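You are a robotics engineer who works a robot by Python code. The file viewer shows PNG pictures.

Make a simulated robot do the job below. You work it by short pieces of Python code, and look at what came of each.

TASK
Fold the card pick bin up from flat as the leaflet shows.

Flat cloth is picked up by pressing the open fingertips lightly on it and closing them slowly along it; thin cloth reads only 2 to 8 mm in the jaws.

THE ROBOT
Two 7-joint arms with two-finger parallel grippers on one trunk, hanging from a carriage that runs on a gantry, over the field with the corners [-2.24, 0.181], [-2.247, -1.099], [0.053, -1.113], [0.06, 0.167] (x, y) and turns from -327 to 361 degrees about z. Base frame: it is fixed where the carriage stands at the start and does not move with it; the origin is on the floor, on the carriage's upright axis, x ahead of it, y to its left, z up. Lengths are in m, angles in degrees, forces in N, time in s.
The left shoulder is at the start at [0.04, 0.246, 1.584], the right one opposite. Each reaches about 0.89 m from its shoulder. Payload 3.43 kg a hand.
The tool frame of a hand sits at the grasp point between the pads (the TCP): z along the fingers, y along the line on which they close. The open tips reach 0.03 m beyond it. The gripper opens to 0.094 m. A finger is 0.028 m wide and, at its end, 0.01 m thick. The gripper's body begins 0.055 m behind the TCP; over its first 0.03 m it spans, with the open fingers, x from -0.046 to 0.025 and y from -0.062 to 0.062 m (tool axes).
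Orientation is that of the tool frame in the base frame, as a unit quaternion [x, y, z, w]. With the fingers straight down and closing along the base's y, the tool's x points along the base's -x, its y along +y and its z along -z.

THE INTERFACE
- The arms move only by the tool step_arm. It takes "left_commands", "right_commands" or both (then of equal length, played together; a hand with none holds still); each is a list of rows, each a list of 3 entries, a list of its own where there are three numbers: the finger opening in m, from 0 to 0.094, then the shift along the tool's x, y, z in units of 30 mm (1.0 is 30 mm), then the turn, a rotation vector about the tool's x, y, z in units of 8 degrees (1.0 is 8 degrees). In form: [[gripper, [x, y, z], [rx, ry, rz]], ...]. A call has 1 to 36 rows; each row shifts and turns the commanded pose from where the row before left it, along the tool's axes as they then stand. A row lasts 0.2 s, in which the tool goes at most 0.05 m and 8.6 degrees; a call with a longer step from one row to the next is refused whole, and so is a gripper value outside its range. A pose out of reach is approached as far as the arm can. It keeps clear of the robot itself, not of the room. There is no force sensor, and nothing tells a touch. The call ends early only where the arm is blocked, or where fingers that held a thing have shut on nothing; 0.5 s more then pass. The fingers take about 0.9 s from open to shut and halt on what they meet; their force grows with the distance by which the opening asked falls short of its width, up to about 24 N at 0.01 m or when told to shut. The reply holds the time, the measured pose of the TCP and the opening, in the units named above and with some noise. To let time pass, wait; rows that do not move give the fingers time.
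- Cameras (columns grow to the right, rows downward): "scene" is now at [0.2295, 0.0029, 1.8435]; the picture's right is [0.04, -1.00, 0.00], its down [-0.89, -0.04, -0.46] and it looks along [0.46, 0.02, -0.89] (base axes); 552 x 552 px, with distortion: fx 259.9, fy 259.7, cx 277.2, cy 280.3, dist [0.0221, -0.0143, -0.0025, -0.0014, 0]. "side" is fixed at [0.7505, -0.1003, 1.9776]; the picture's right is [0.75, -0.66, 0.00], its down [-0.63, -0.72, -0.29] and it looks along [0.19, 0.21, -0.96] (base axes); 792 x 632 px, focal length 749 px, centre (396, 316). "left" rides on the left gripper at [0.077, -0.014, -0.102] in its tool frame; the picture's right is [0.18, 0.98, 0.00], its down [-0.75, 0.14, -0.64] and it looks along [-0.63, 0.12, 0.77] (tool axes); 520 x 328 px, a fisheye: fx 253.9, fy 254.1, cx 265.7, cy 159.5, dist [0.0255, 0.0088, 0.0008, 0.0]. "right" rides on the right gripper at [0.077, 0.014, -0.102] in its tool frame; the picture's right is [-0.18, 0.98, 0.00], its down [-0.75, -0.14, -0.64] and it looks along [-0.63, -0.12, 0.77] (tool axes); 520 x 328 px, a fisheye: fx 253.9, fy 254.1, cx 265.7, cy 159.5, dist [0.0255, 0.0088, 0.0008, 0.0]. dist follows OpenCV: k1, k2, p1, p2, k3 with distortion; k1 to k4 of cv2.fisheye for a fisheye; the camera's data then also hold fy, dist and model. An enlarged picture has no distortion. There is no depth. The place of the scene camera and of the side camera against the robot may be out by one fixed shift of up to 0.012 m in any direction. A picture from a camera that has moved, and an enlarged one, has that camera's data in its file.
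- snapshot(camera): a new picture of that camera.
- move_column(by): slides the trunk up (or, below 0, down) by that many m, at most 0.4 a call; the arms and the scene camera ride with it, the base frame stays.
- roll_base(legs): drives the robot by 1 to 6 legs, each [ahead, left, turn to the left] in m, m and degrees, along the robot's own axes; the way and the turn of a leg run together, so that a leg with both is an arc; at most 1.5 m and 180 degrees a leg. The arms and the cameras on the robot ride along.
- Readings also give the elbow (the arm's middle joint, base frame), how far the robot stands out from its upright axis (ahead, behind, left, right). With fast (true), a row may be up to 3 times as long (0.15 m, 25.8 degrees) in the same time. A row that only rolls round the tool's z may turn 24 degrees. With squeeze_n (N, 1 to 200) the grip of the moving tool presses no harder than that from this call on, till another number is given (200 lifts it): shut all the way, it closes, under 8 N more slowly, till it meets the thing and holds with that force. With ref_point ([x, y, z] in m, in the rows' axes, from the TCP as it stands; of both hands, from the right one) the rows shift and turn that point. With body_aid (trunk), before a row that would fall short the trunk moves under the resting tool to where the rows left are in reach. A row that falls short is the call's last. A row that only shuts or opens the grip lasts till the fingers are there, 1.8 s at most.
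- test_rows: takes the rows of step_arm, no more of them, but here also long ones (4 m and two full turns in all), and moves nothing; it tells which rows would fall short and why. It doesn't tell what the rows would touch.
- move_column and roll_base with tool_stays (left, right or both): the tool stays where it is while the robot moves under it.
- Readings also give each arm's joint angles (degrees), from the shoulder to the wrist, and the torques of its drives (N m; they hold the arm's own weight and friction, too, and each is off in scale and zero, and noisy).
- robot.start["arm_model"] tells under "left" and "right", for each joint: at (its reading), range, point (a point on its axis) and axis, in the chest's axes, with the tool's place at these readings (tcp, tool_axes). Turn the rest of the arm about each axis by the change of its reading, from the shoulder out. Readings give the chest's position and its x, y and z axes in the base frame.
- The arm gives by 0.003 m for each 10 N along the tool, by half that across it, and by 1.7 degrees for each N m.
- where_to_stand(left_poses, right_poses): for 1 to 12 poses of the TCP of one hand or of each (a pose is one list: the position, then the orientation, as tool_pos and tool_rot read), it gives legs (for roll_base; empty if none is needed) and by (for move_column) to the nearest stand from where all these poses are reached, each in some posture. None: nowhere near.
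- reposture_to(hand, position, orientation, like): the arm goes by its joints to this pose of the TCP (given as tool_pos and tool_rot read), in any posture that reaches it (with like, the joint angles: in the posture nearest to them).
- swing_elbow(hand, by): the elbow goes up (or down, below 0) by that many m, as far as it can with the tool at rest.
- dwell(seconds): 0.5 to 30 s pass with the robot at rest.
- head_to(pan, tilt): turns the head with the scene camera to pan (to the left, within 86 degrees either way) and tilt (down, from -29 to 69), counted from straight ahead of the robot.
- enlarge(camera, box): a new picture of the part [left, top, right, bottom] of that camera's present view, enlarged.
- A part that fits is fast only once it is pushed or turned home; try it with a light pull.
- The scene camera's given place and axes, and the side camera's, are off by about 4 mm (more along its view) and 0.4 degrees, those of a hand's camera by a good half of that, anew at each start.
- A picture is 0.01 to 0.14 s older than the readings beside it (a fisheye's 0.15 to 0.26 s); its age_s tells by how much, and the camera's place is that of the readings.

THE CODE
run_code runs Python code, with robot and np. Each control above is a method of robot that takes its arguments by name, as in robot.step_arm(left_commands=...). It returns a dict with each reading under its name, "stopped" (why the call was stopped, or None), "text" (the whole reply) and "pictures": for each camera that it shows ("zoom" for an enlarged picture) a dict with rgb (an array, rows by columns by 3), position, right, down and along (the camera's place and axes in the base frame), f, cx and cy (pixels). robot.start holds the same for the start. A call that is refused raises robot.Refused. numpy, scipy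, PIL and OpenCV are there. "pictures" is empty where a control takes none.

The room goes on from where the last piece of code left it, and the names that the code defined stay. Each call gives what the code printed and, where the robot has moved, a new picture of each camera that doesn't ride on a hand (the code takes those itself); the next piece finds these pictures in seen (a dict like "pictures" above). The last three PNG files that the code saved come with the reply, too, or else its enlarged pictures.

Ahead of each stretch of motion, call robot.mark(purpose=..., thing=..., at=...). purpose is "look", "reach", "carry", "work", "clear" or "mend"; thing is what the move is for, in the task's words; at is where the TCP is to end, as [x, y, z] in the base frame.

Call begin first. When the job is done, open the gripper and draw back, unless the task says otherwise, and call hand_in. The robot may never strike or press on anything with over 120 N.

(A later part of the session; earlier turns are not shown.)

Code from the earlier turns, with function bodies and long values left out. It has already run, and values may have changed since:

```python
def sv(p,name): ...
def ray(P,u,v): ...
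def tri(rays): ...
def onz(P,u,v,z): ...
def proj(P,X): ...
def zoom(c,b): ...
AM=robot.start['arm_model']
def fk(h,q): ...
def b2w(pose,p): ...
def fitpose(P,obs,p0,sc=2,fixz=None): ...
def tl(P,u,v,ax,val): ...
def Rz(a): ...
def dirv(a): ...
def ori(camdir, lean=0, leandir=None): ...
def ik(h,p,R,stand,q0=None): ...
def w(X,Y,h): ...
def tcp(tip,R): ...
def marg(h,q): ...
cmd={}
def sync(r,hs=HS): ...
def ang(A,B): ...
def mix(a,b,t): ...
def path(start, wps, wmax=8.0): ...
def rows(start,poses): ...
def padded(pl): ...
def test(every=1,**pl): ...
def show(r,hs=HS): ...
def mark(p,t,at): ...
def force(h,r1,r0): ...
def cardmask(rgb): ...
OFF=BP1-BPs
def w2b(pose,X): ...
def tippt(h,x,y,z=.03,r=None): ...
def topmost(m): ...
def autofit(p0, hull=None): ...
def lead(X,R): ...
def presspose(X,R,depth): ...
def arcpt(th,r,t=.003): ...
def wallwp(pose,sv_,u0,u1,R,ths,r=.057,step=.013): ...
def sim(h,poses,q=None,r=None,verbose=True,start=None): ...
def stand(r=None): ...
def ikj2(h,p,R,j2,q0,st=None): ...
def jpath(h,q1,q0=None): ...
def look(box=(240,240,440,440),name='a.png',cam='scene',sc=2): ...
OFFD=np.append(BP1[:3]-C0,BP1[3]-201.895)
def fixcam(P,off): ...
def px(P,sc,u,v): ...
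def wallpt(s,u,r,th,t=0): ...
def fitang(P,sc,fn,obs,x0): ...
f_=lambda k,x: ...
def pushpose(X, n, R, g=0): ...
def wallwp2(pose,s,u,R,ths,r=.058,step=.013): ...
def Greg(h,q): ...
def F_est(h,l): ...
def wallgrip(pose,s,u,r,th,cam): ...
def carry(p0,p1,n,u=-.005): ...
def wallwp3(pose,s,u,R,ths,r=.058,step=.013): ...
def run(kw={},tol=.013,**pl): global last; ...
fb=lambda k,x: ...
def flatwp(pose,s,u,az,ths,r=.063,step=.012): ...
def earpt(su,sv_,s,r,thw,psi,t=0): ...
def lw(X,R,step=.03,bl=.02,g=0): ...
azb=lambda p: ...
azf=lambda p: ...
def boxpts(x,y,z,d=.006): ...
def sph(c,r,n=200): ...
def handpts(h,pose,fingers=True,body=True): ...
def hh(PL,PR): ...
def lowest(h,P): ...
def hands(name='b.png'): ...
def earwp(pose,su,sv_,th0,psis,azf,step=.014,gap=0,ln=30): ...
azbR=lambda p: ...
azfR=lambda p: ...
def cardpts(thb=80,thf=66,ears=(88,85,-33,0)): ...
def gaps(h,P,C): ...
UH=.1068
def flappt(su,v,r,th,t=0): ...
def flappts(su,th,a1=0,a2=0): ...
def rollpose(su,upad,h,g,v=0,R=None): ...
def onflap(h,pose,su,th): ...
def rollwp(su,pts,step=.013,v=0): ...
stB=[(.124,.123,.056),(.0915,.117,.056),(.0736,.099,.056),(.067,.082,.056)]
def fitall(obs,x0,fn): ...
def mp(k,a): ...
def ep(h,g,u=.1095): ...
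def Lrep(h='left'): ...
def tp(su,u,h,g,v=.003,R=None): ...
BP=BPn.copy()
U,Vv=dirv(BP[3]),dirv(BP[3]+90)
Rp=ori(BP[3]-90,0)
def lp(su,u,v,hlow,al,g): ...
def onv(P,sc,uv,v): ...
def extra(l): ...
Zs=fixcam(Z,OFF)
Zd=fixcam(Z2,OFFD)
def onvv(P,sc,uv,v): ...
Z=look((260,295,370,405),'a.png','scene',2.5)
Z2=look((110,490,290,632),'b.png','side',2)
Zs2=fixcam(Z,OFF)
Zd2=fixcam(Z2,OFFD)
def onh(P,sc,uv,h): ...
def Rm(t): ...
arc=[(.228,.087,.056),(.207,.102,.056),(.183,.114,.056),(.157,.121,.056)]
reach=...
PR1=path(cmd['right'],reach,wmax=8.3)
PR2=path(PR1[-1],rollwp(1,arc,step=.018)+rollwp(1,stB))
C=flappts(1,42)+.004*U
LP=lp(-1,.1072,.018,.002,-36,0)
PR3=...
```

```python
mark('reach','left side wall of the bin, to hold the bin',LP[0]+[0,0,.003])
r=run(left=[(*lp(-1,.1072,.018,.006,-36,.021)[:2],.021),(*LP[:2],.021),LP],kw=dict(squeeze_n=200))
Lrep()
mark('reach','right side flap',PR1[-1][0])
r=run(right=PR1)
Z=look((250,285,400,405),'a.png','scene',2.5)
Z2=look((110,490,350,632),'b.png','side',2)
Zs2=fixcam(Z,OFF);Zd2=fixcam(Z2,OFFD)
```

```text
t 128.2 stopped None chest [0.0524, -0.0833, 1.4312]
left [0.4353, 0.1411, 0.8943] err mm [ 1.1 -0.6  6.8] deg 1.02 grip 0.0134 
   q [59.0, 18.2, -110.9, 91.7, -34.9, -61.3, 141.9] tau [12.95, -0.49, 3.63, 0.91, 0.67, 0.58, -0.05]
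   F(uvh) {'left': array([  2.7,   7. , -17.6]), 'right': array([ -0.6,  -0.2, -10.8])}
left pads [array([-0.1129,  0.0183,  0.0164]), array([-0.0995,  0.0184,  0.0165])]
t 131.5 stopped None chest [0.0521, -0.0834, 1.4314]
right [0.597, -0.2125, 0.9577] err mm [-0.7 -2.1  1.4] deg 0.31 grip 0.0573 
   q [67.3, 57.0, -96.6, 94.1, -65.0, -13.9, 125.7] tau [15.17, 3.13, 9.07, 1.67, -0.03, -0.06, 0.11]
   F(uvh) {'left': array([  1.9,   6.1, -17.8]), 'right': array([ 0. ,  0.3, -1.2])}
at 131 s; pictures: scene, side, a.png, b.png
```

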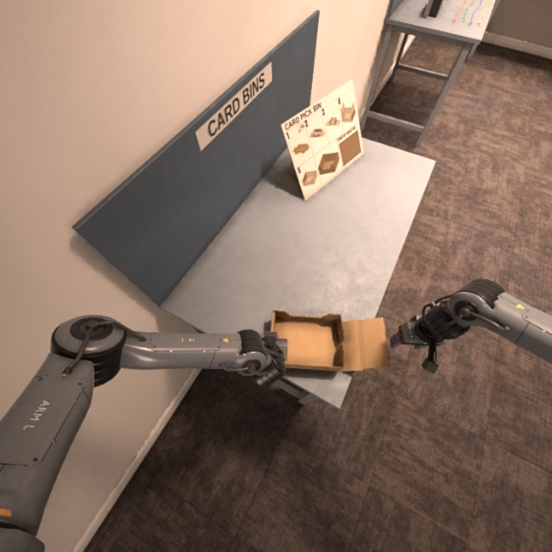

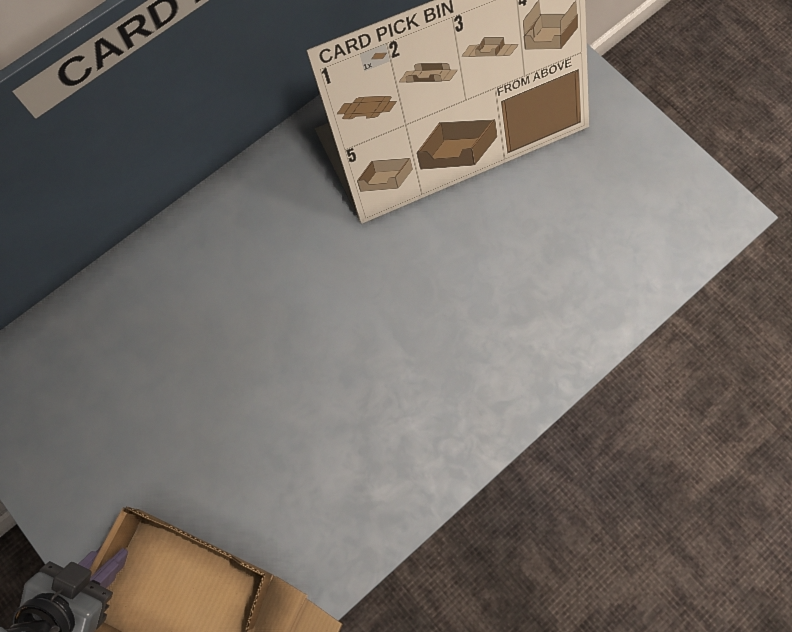

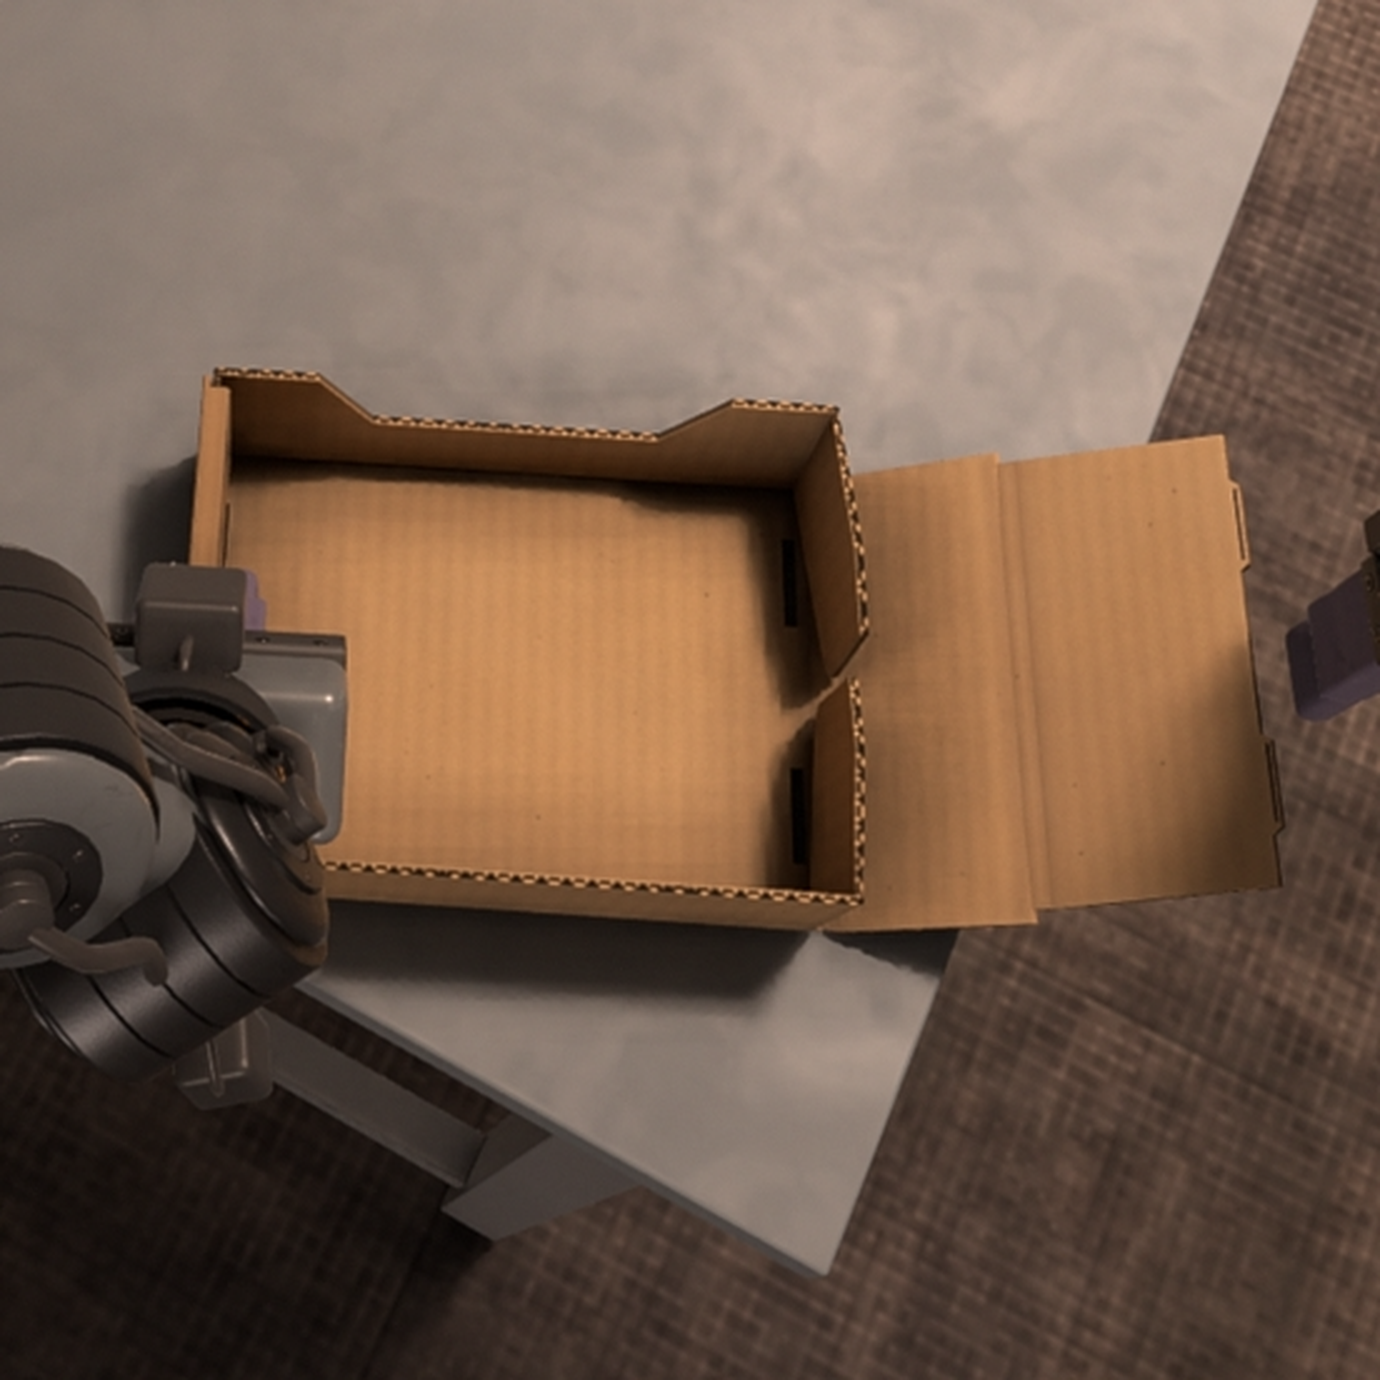

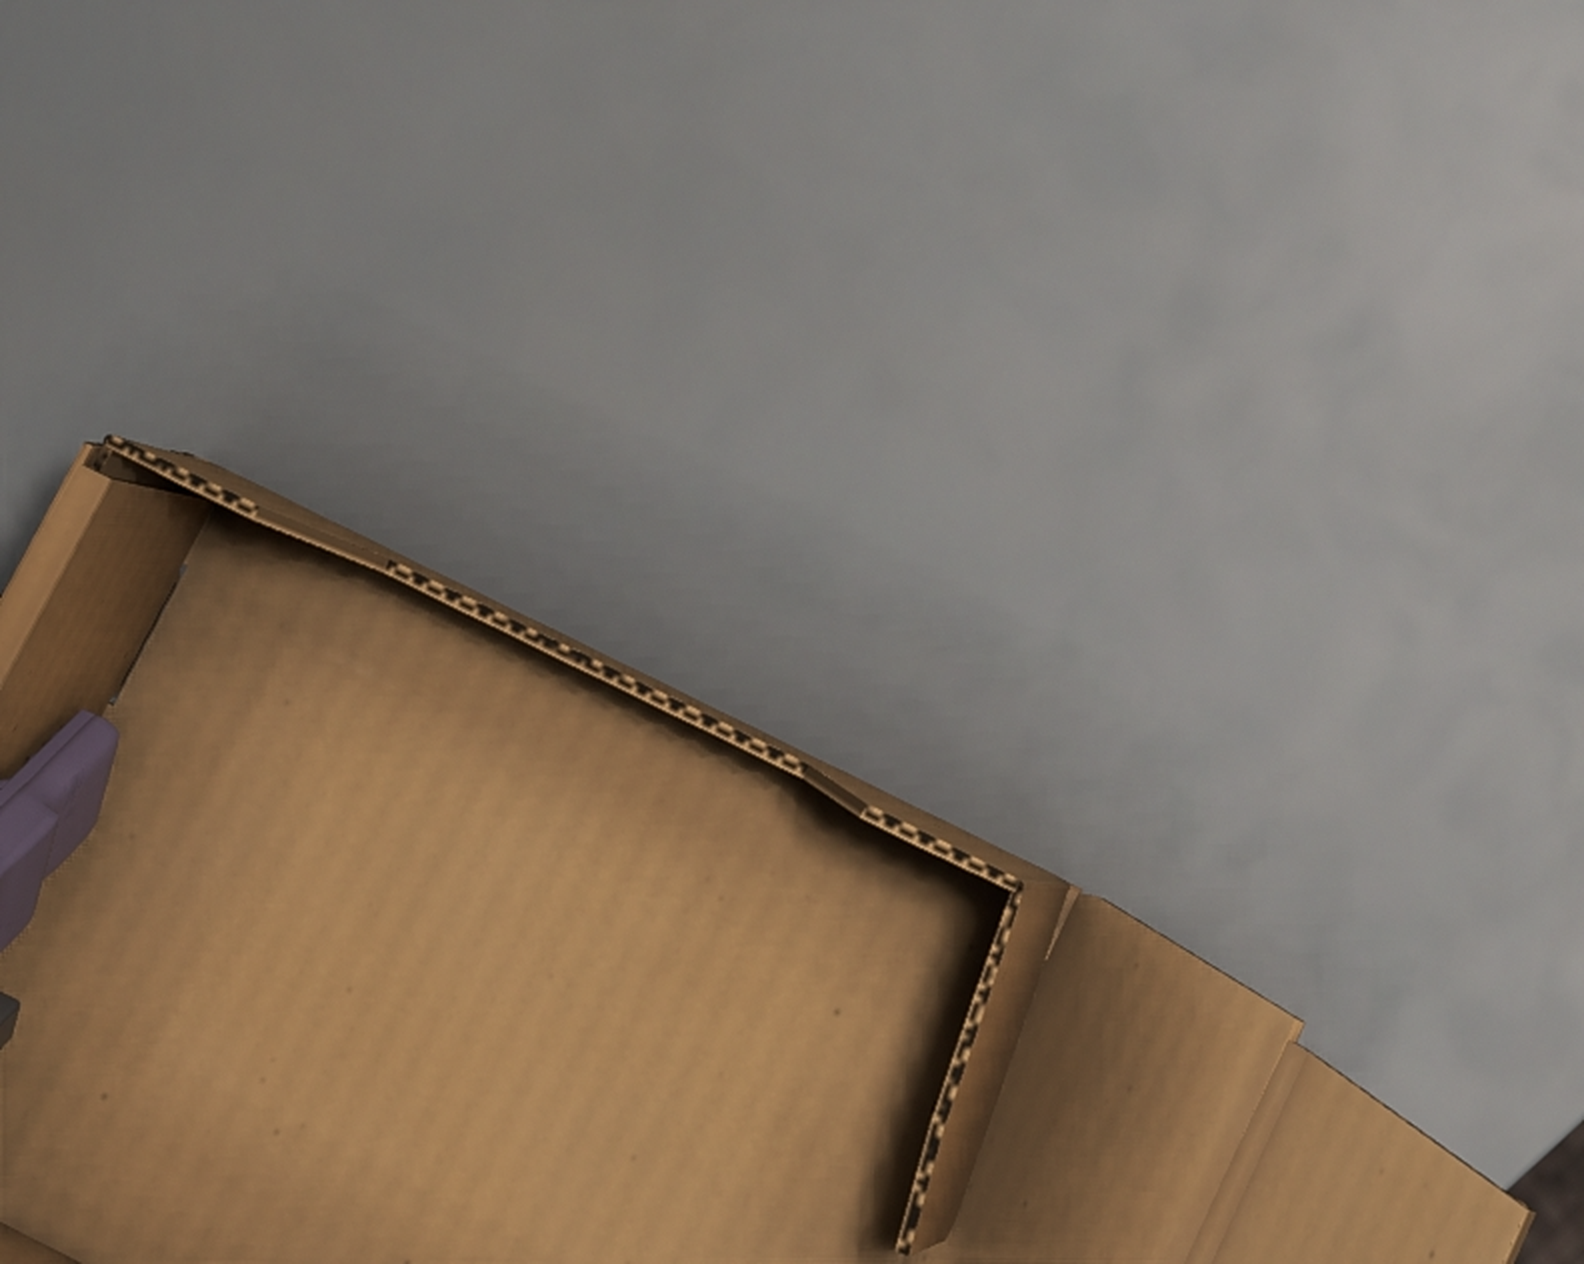

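```python
print(onh(Zd2,2,(1022,884),.0725),onh(Zs2,2.5,(839,407),.0725),onh(Zs2,2.5,(864,904),.0725))
mark('work','right side wall: push it upright and fold its inner wall over the ears',PR2[-1][0])
r=run(right=PR2);Lrep('right')
Z=look((250,285,400,405),'a.png','scene',2.5)
Z2=look((160,510,310,632),'b.png','side',1.5)
H=hands('c.png')
```

```text
[0.1065 0.0798 0.0725] [0.107  0.0797 0.0725] [ 0.1054 -0.0806  0.0725]
t 134.8 stopped None chest [0.0526, -0.0827, 1.4315]
right [0.5187, -0.043, 0.9683] err mm [-0.5 -1.2  3. ] deg 0.27 grip 0.0568 
   q [72.1, 33.6, -101.3, 95.3, -70.0, -16.9, 151.2] tau [16.83, -0.21, 9.44, 2.74, 0.32, 0.27, 0.09]
   F(uvh) {'left': array([  2.5,   5.6, -16.6]), 'right': array([-1.6, -0.3, -1.4])}
right pads [array([ 0.0675, -0.0008,  0.085 ]), array([ 0.1243, -0.0009,  0.085 ])]
at 135 s; pictures: scene, side, a.png, b.png, c.png
```

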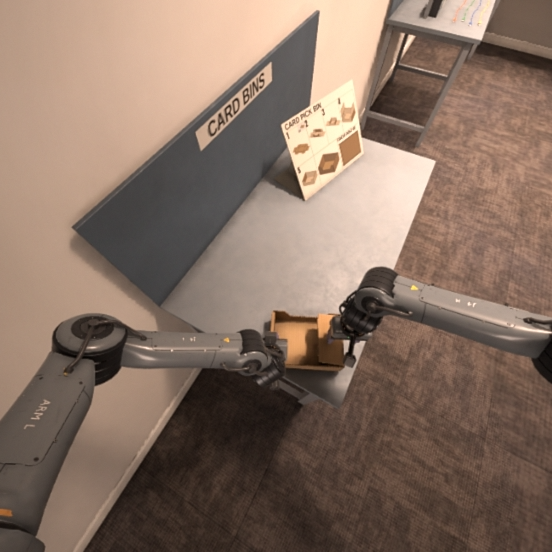

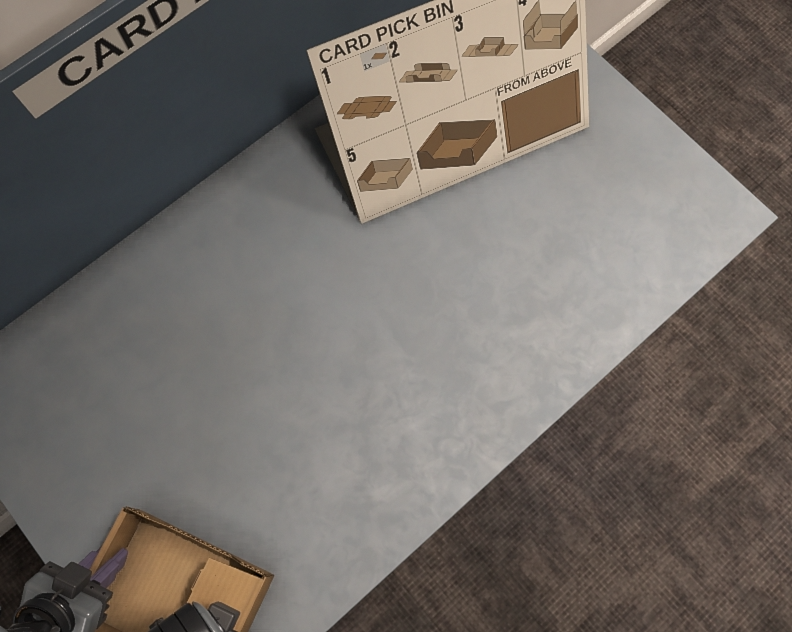

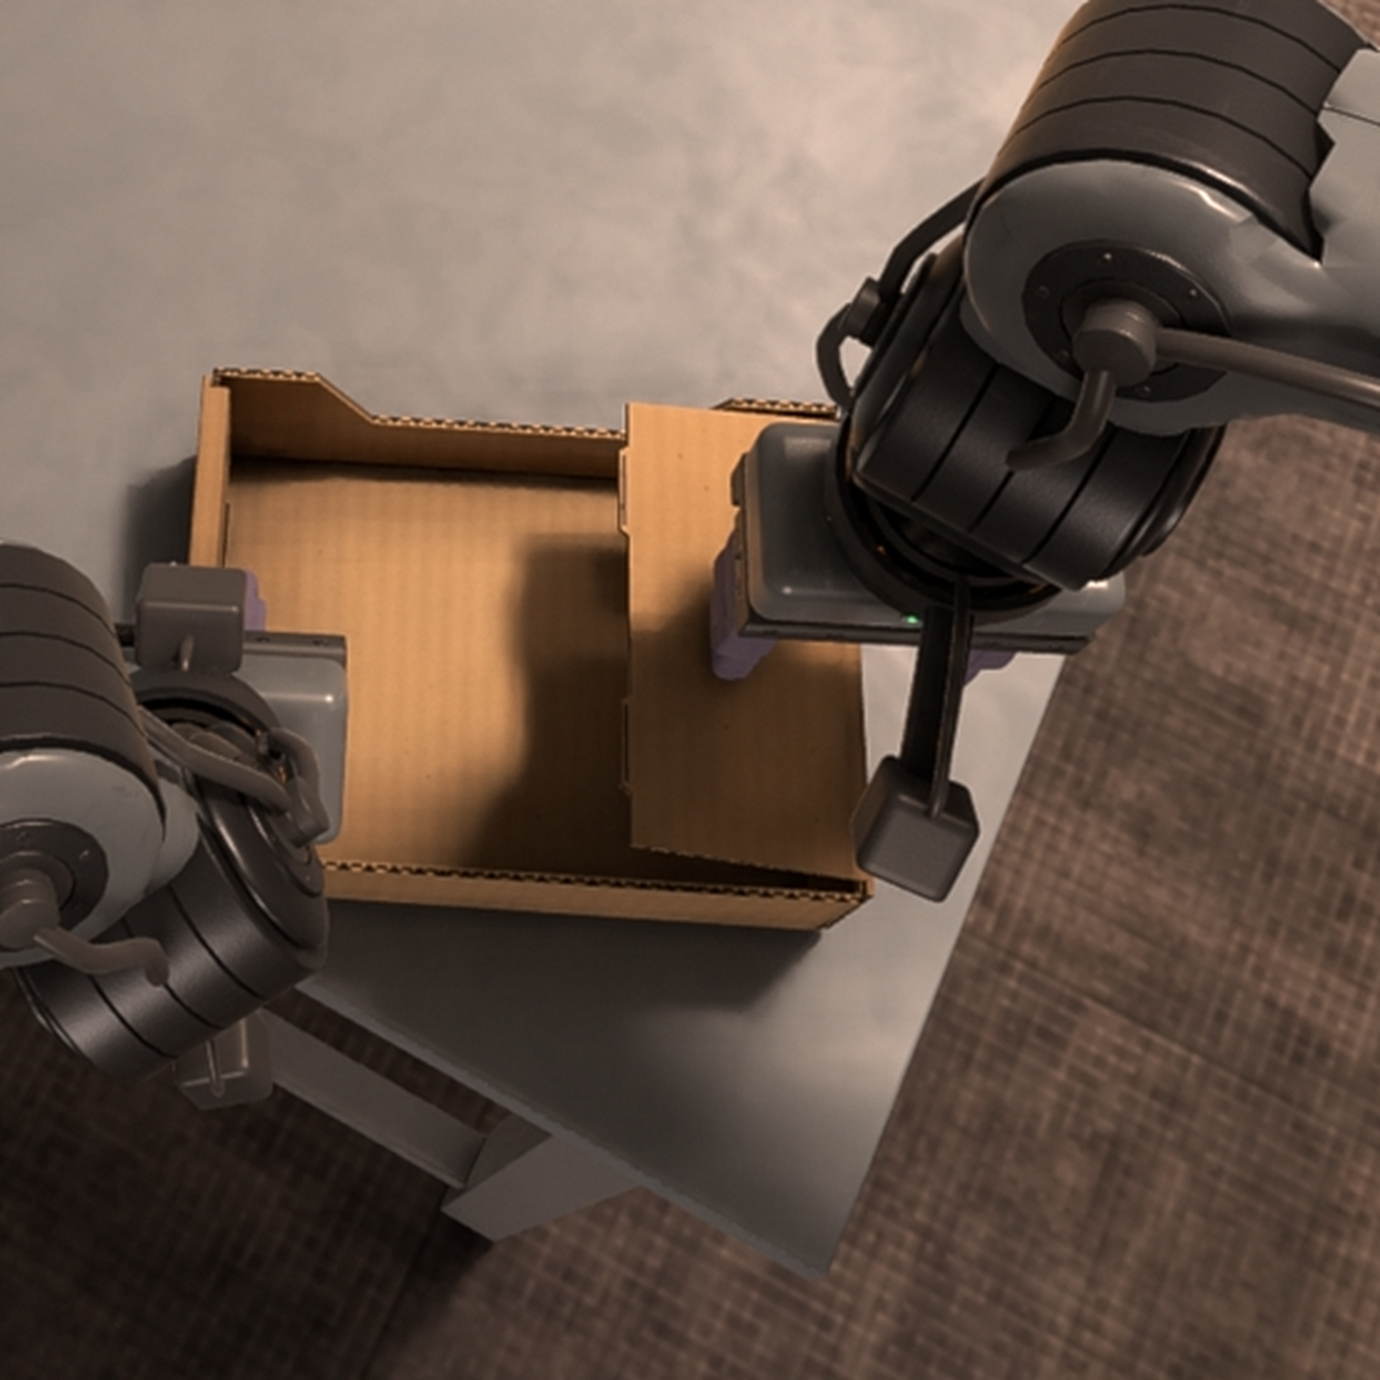

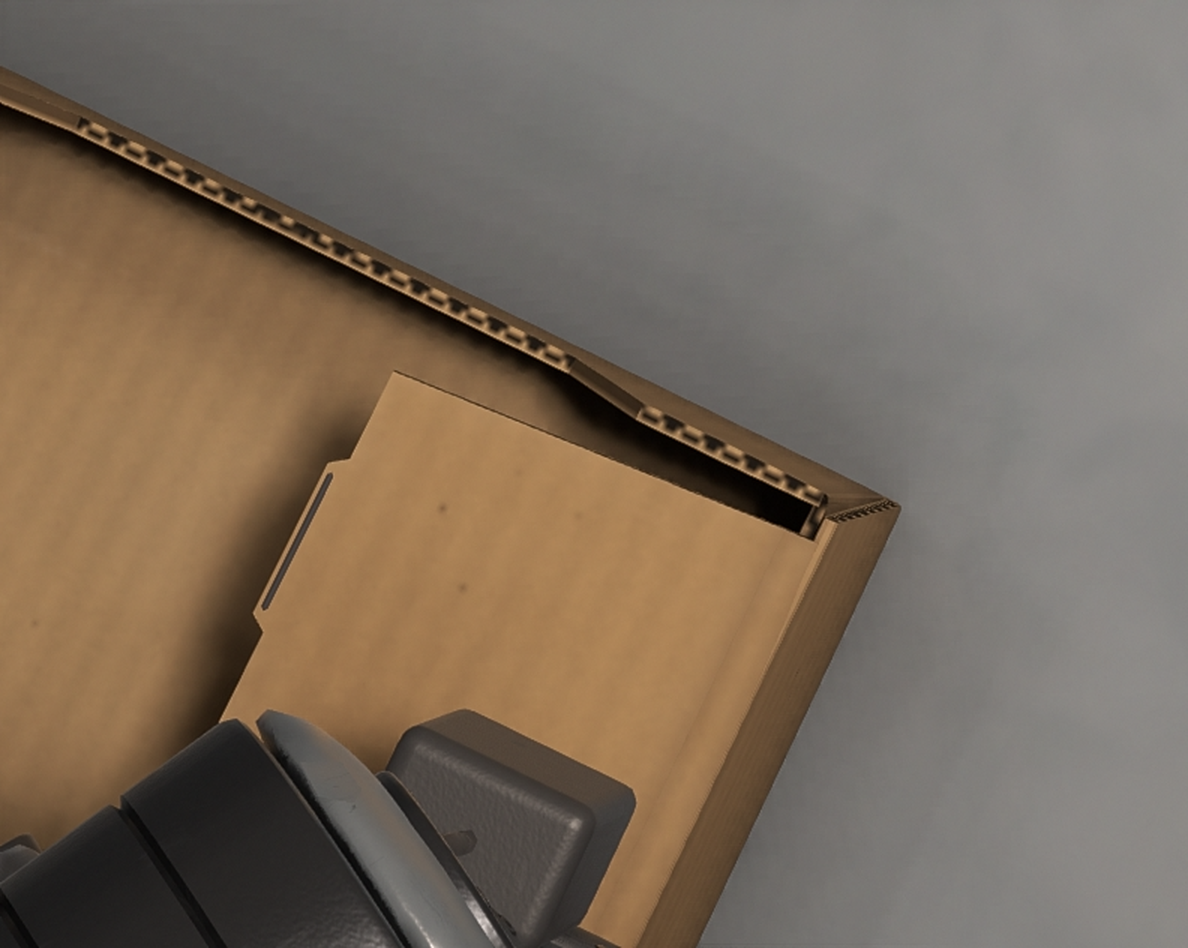

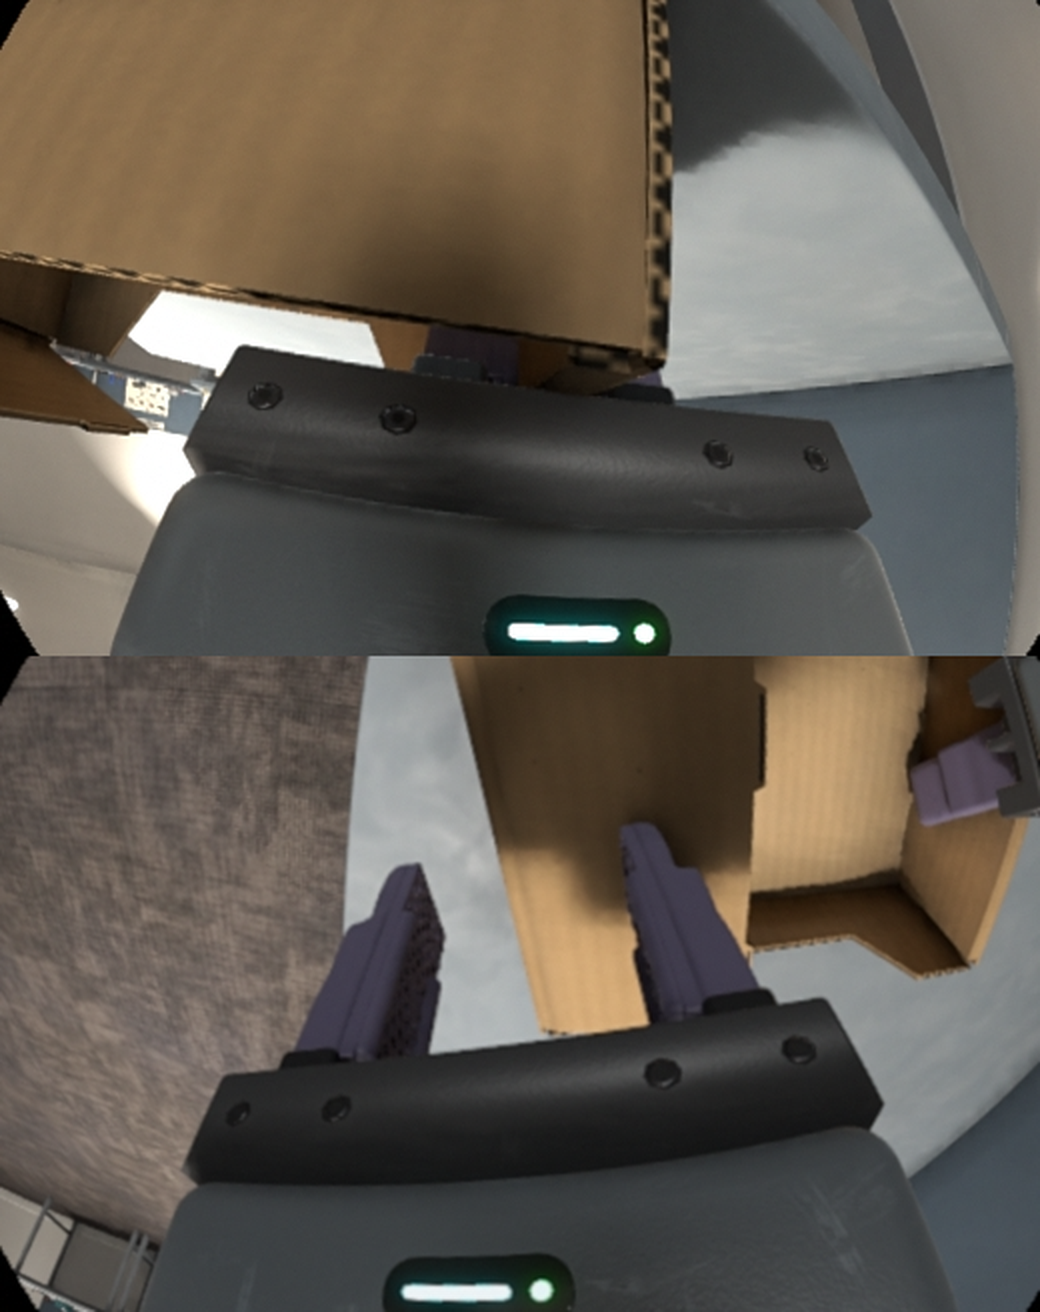

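```python
PR3=path(cmd['right'],[(*lp(1,.069+.023,.003,.052,-12,.046),.011,.006),(*lp(1,.0735+.0205,.008,.04,-20,.041),.011,.006),(*lp(1,.0795+.0175,.013,.028,-28,.035),.010,.006),(*lp(1,.1048,.018,.0145,-36,.02),.009,0)])
test(right=PR3);hh([cmd['left']],PR3)
mark('work','right inner wall: roll it down against the ears',PR3[-1][0])
r=run(right=PR3);Lrep('right');print(extra(r))
Z=look((290,300,370,380),'a.png','scene',2)
Z2=look((215,550,295,620),'b.png','side',1.5)
H=hands('c.png')
```

```text
7 rows: every row is in reach
hand gap 0.088 at row 3 of 7
t 136.6 stopped None chest [0.0519, -0.083, 1.4326]
right [0.517, -0.0443, 0.9091] err mm [-6.7  6.2  9.1] deg 2.16 grip 0.0258 
   q [67.1, 38.7, -124.3, 106.1, -11.9, -56.8, 128.3] tau [8.74, 6.64, 0.14, -5.02, -1.7, -1.54, -0.12]
   F(uvh) {'left': array([  0.5,   5.8, -16.9]), 'right': array([  9.7,   7.9, -21.9])}
right pads [array([0.0826, 0.0146, 0.0321]), array([0.1084, 0.0146, 0.0311])]
[]
at 137 s; pictures: scene, side, a.png, b.png, c.png
```

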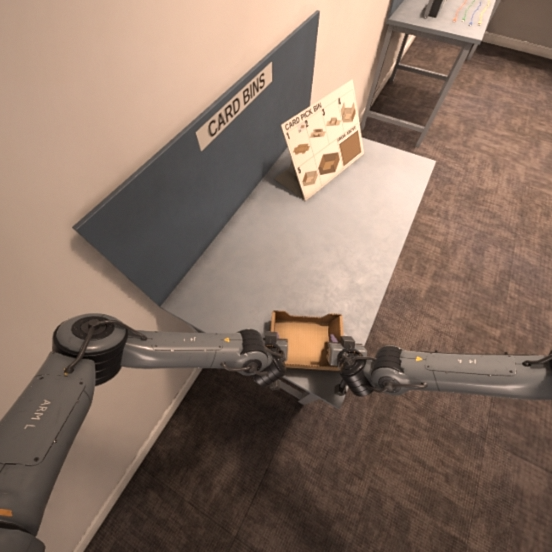

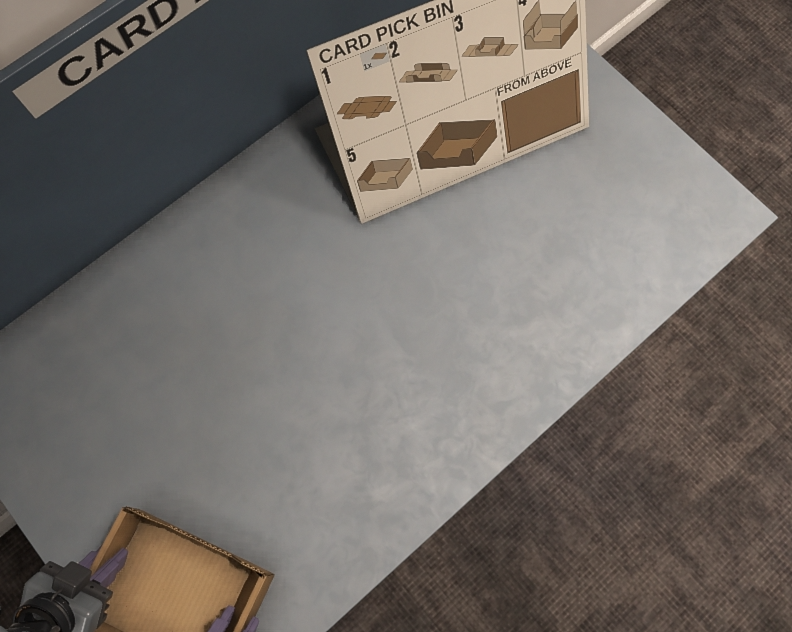

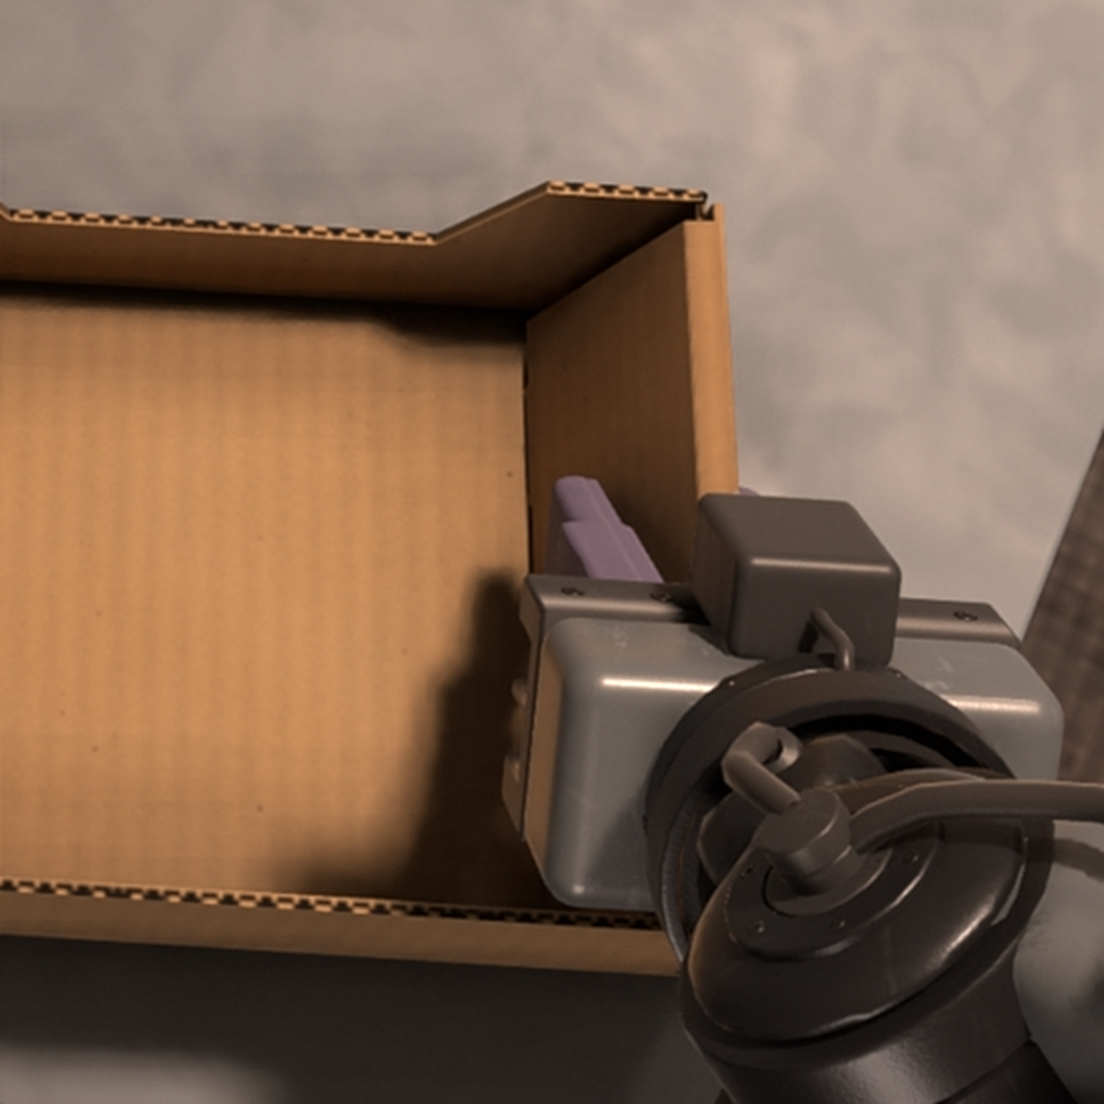

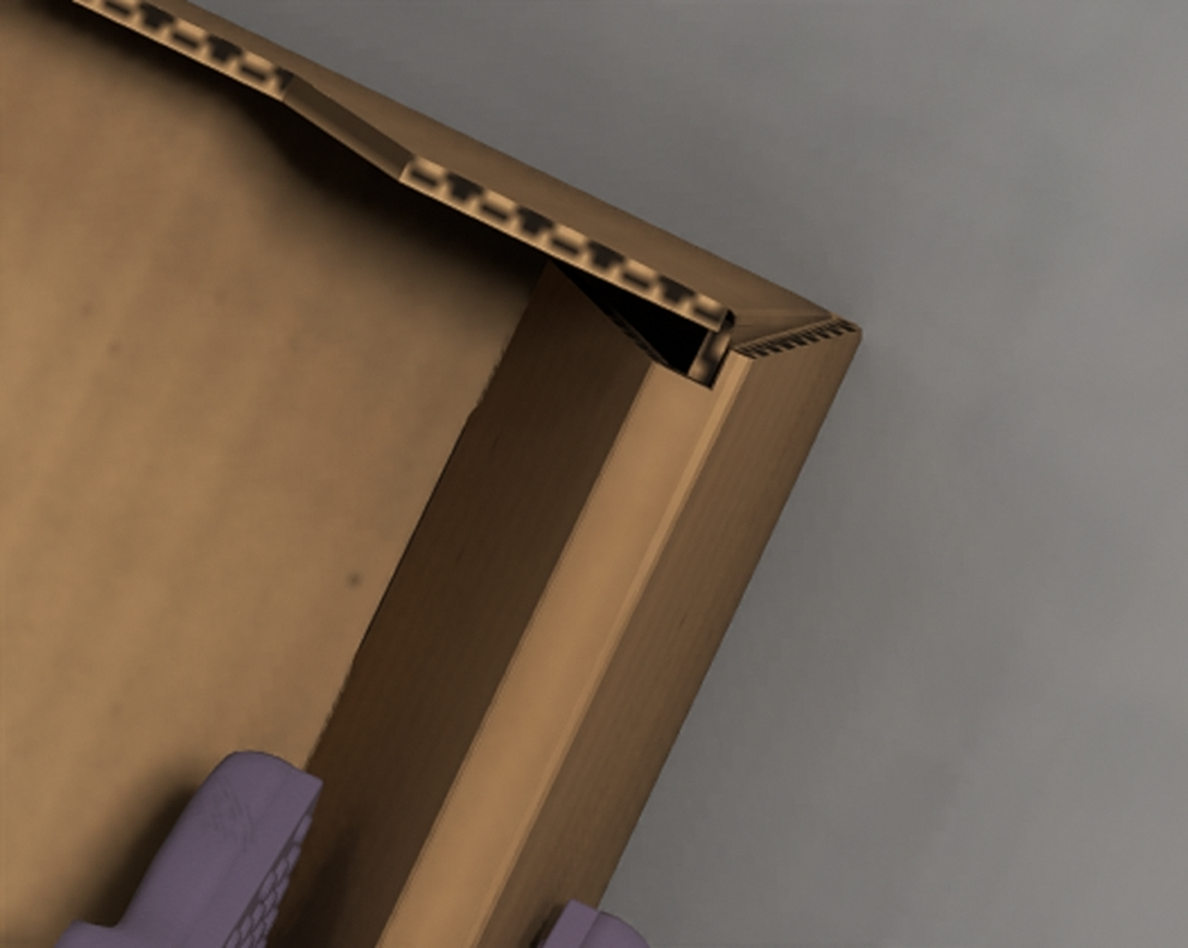

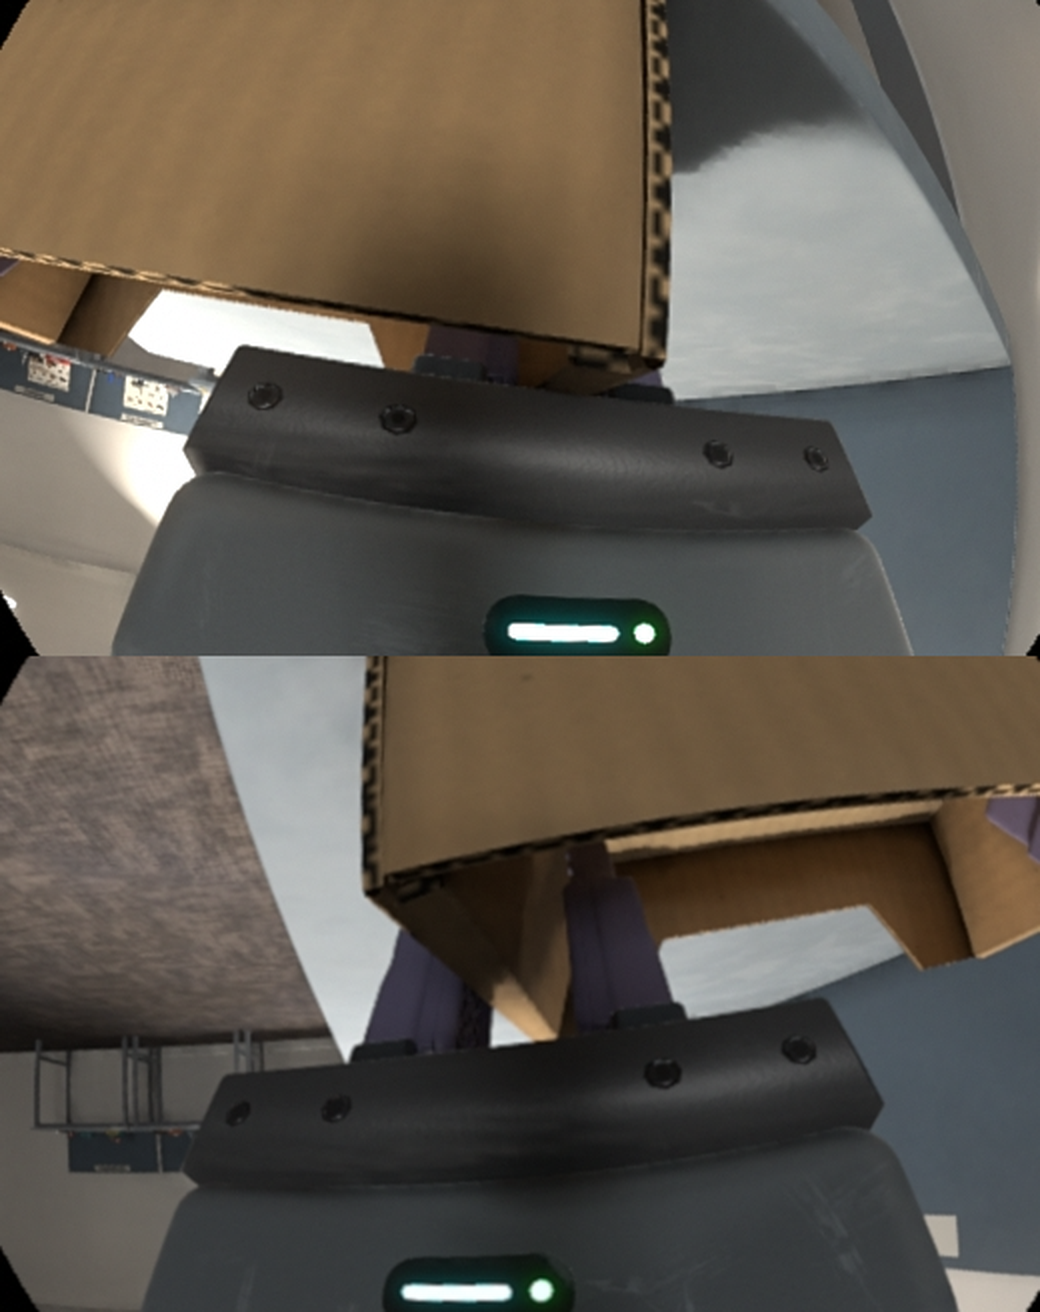

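```python
P=[lp(1,.098,.016,.024,-36,.02),lp(1,.100,.016,.026,-36,.010),lp(1,.103,.016,.026,-36,0),lp(1,.105,.016,.025,-36,0)]
mark('work','right inner wall: press it out against the ears',P[-1][0])
r=run(right=P,kw=dict(squeeze_n=200));Lrep('right');print(extra(r))
Z=look((310,305,360,355),'a.png','scene',2)
Z2=look((215,550,295,620),'b.png','side',1.5)
Z3=look((150,80,330,210),'c.png','right',2)
```

```text
t 138.1 stopped None chest [0.0522, -0.0833, 1.4324]
right [0.5196, -0.0491, 0.9122] err mm [-2.3  2.4  1.7] deg 1.34 grip 0.0163 
   q [66.9, 39.6, -123.3, 106.7, -13.1, -57.6, 128.0] tau [13.9, 3.55, 5.46, 2.36, -0.38, -0.92, -0.18]
   F(uvh) {'left': array([  0.5,   6.1, -17.1]), 'right': array([ 4.6, -1.1, -0.5])}
right pads [array([0.0932, 0.015 , 0.0349]), array([0.1095, 0.015 , 0.0345])]
[]
at 138 s; pictures: scene, side, a.png, b.png, c.png
```

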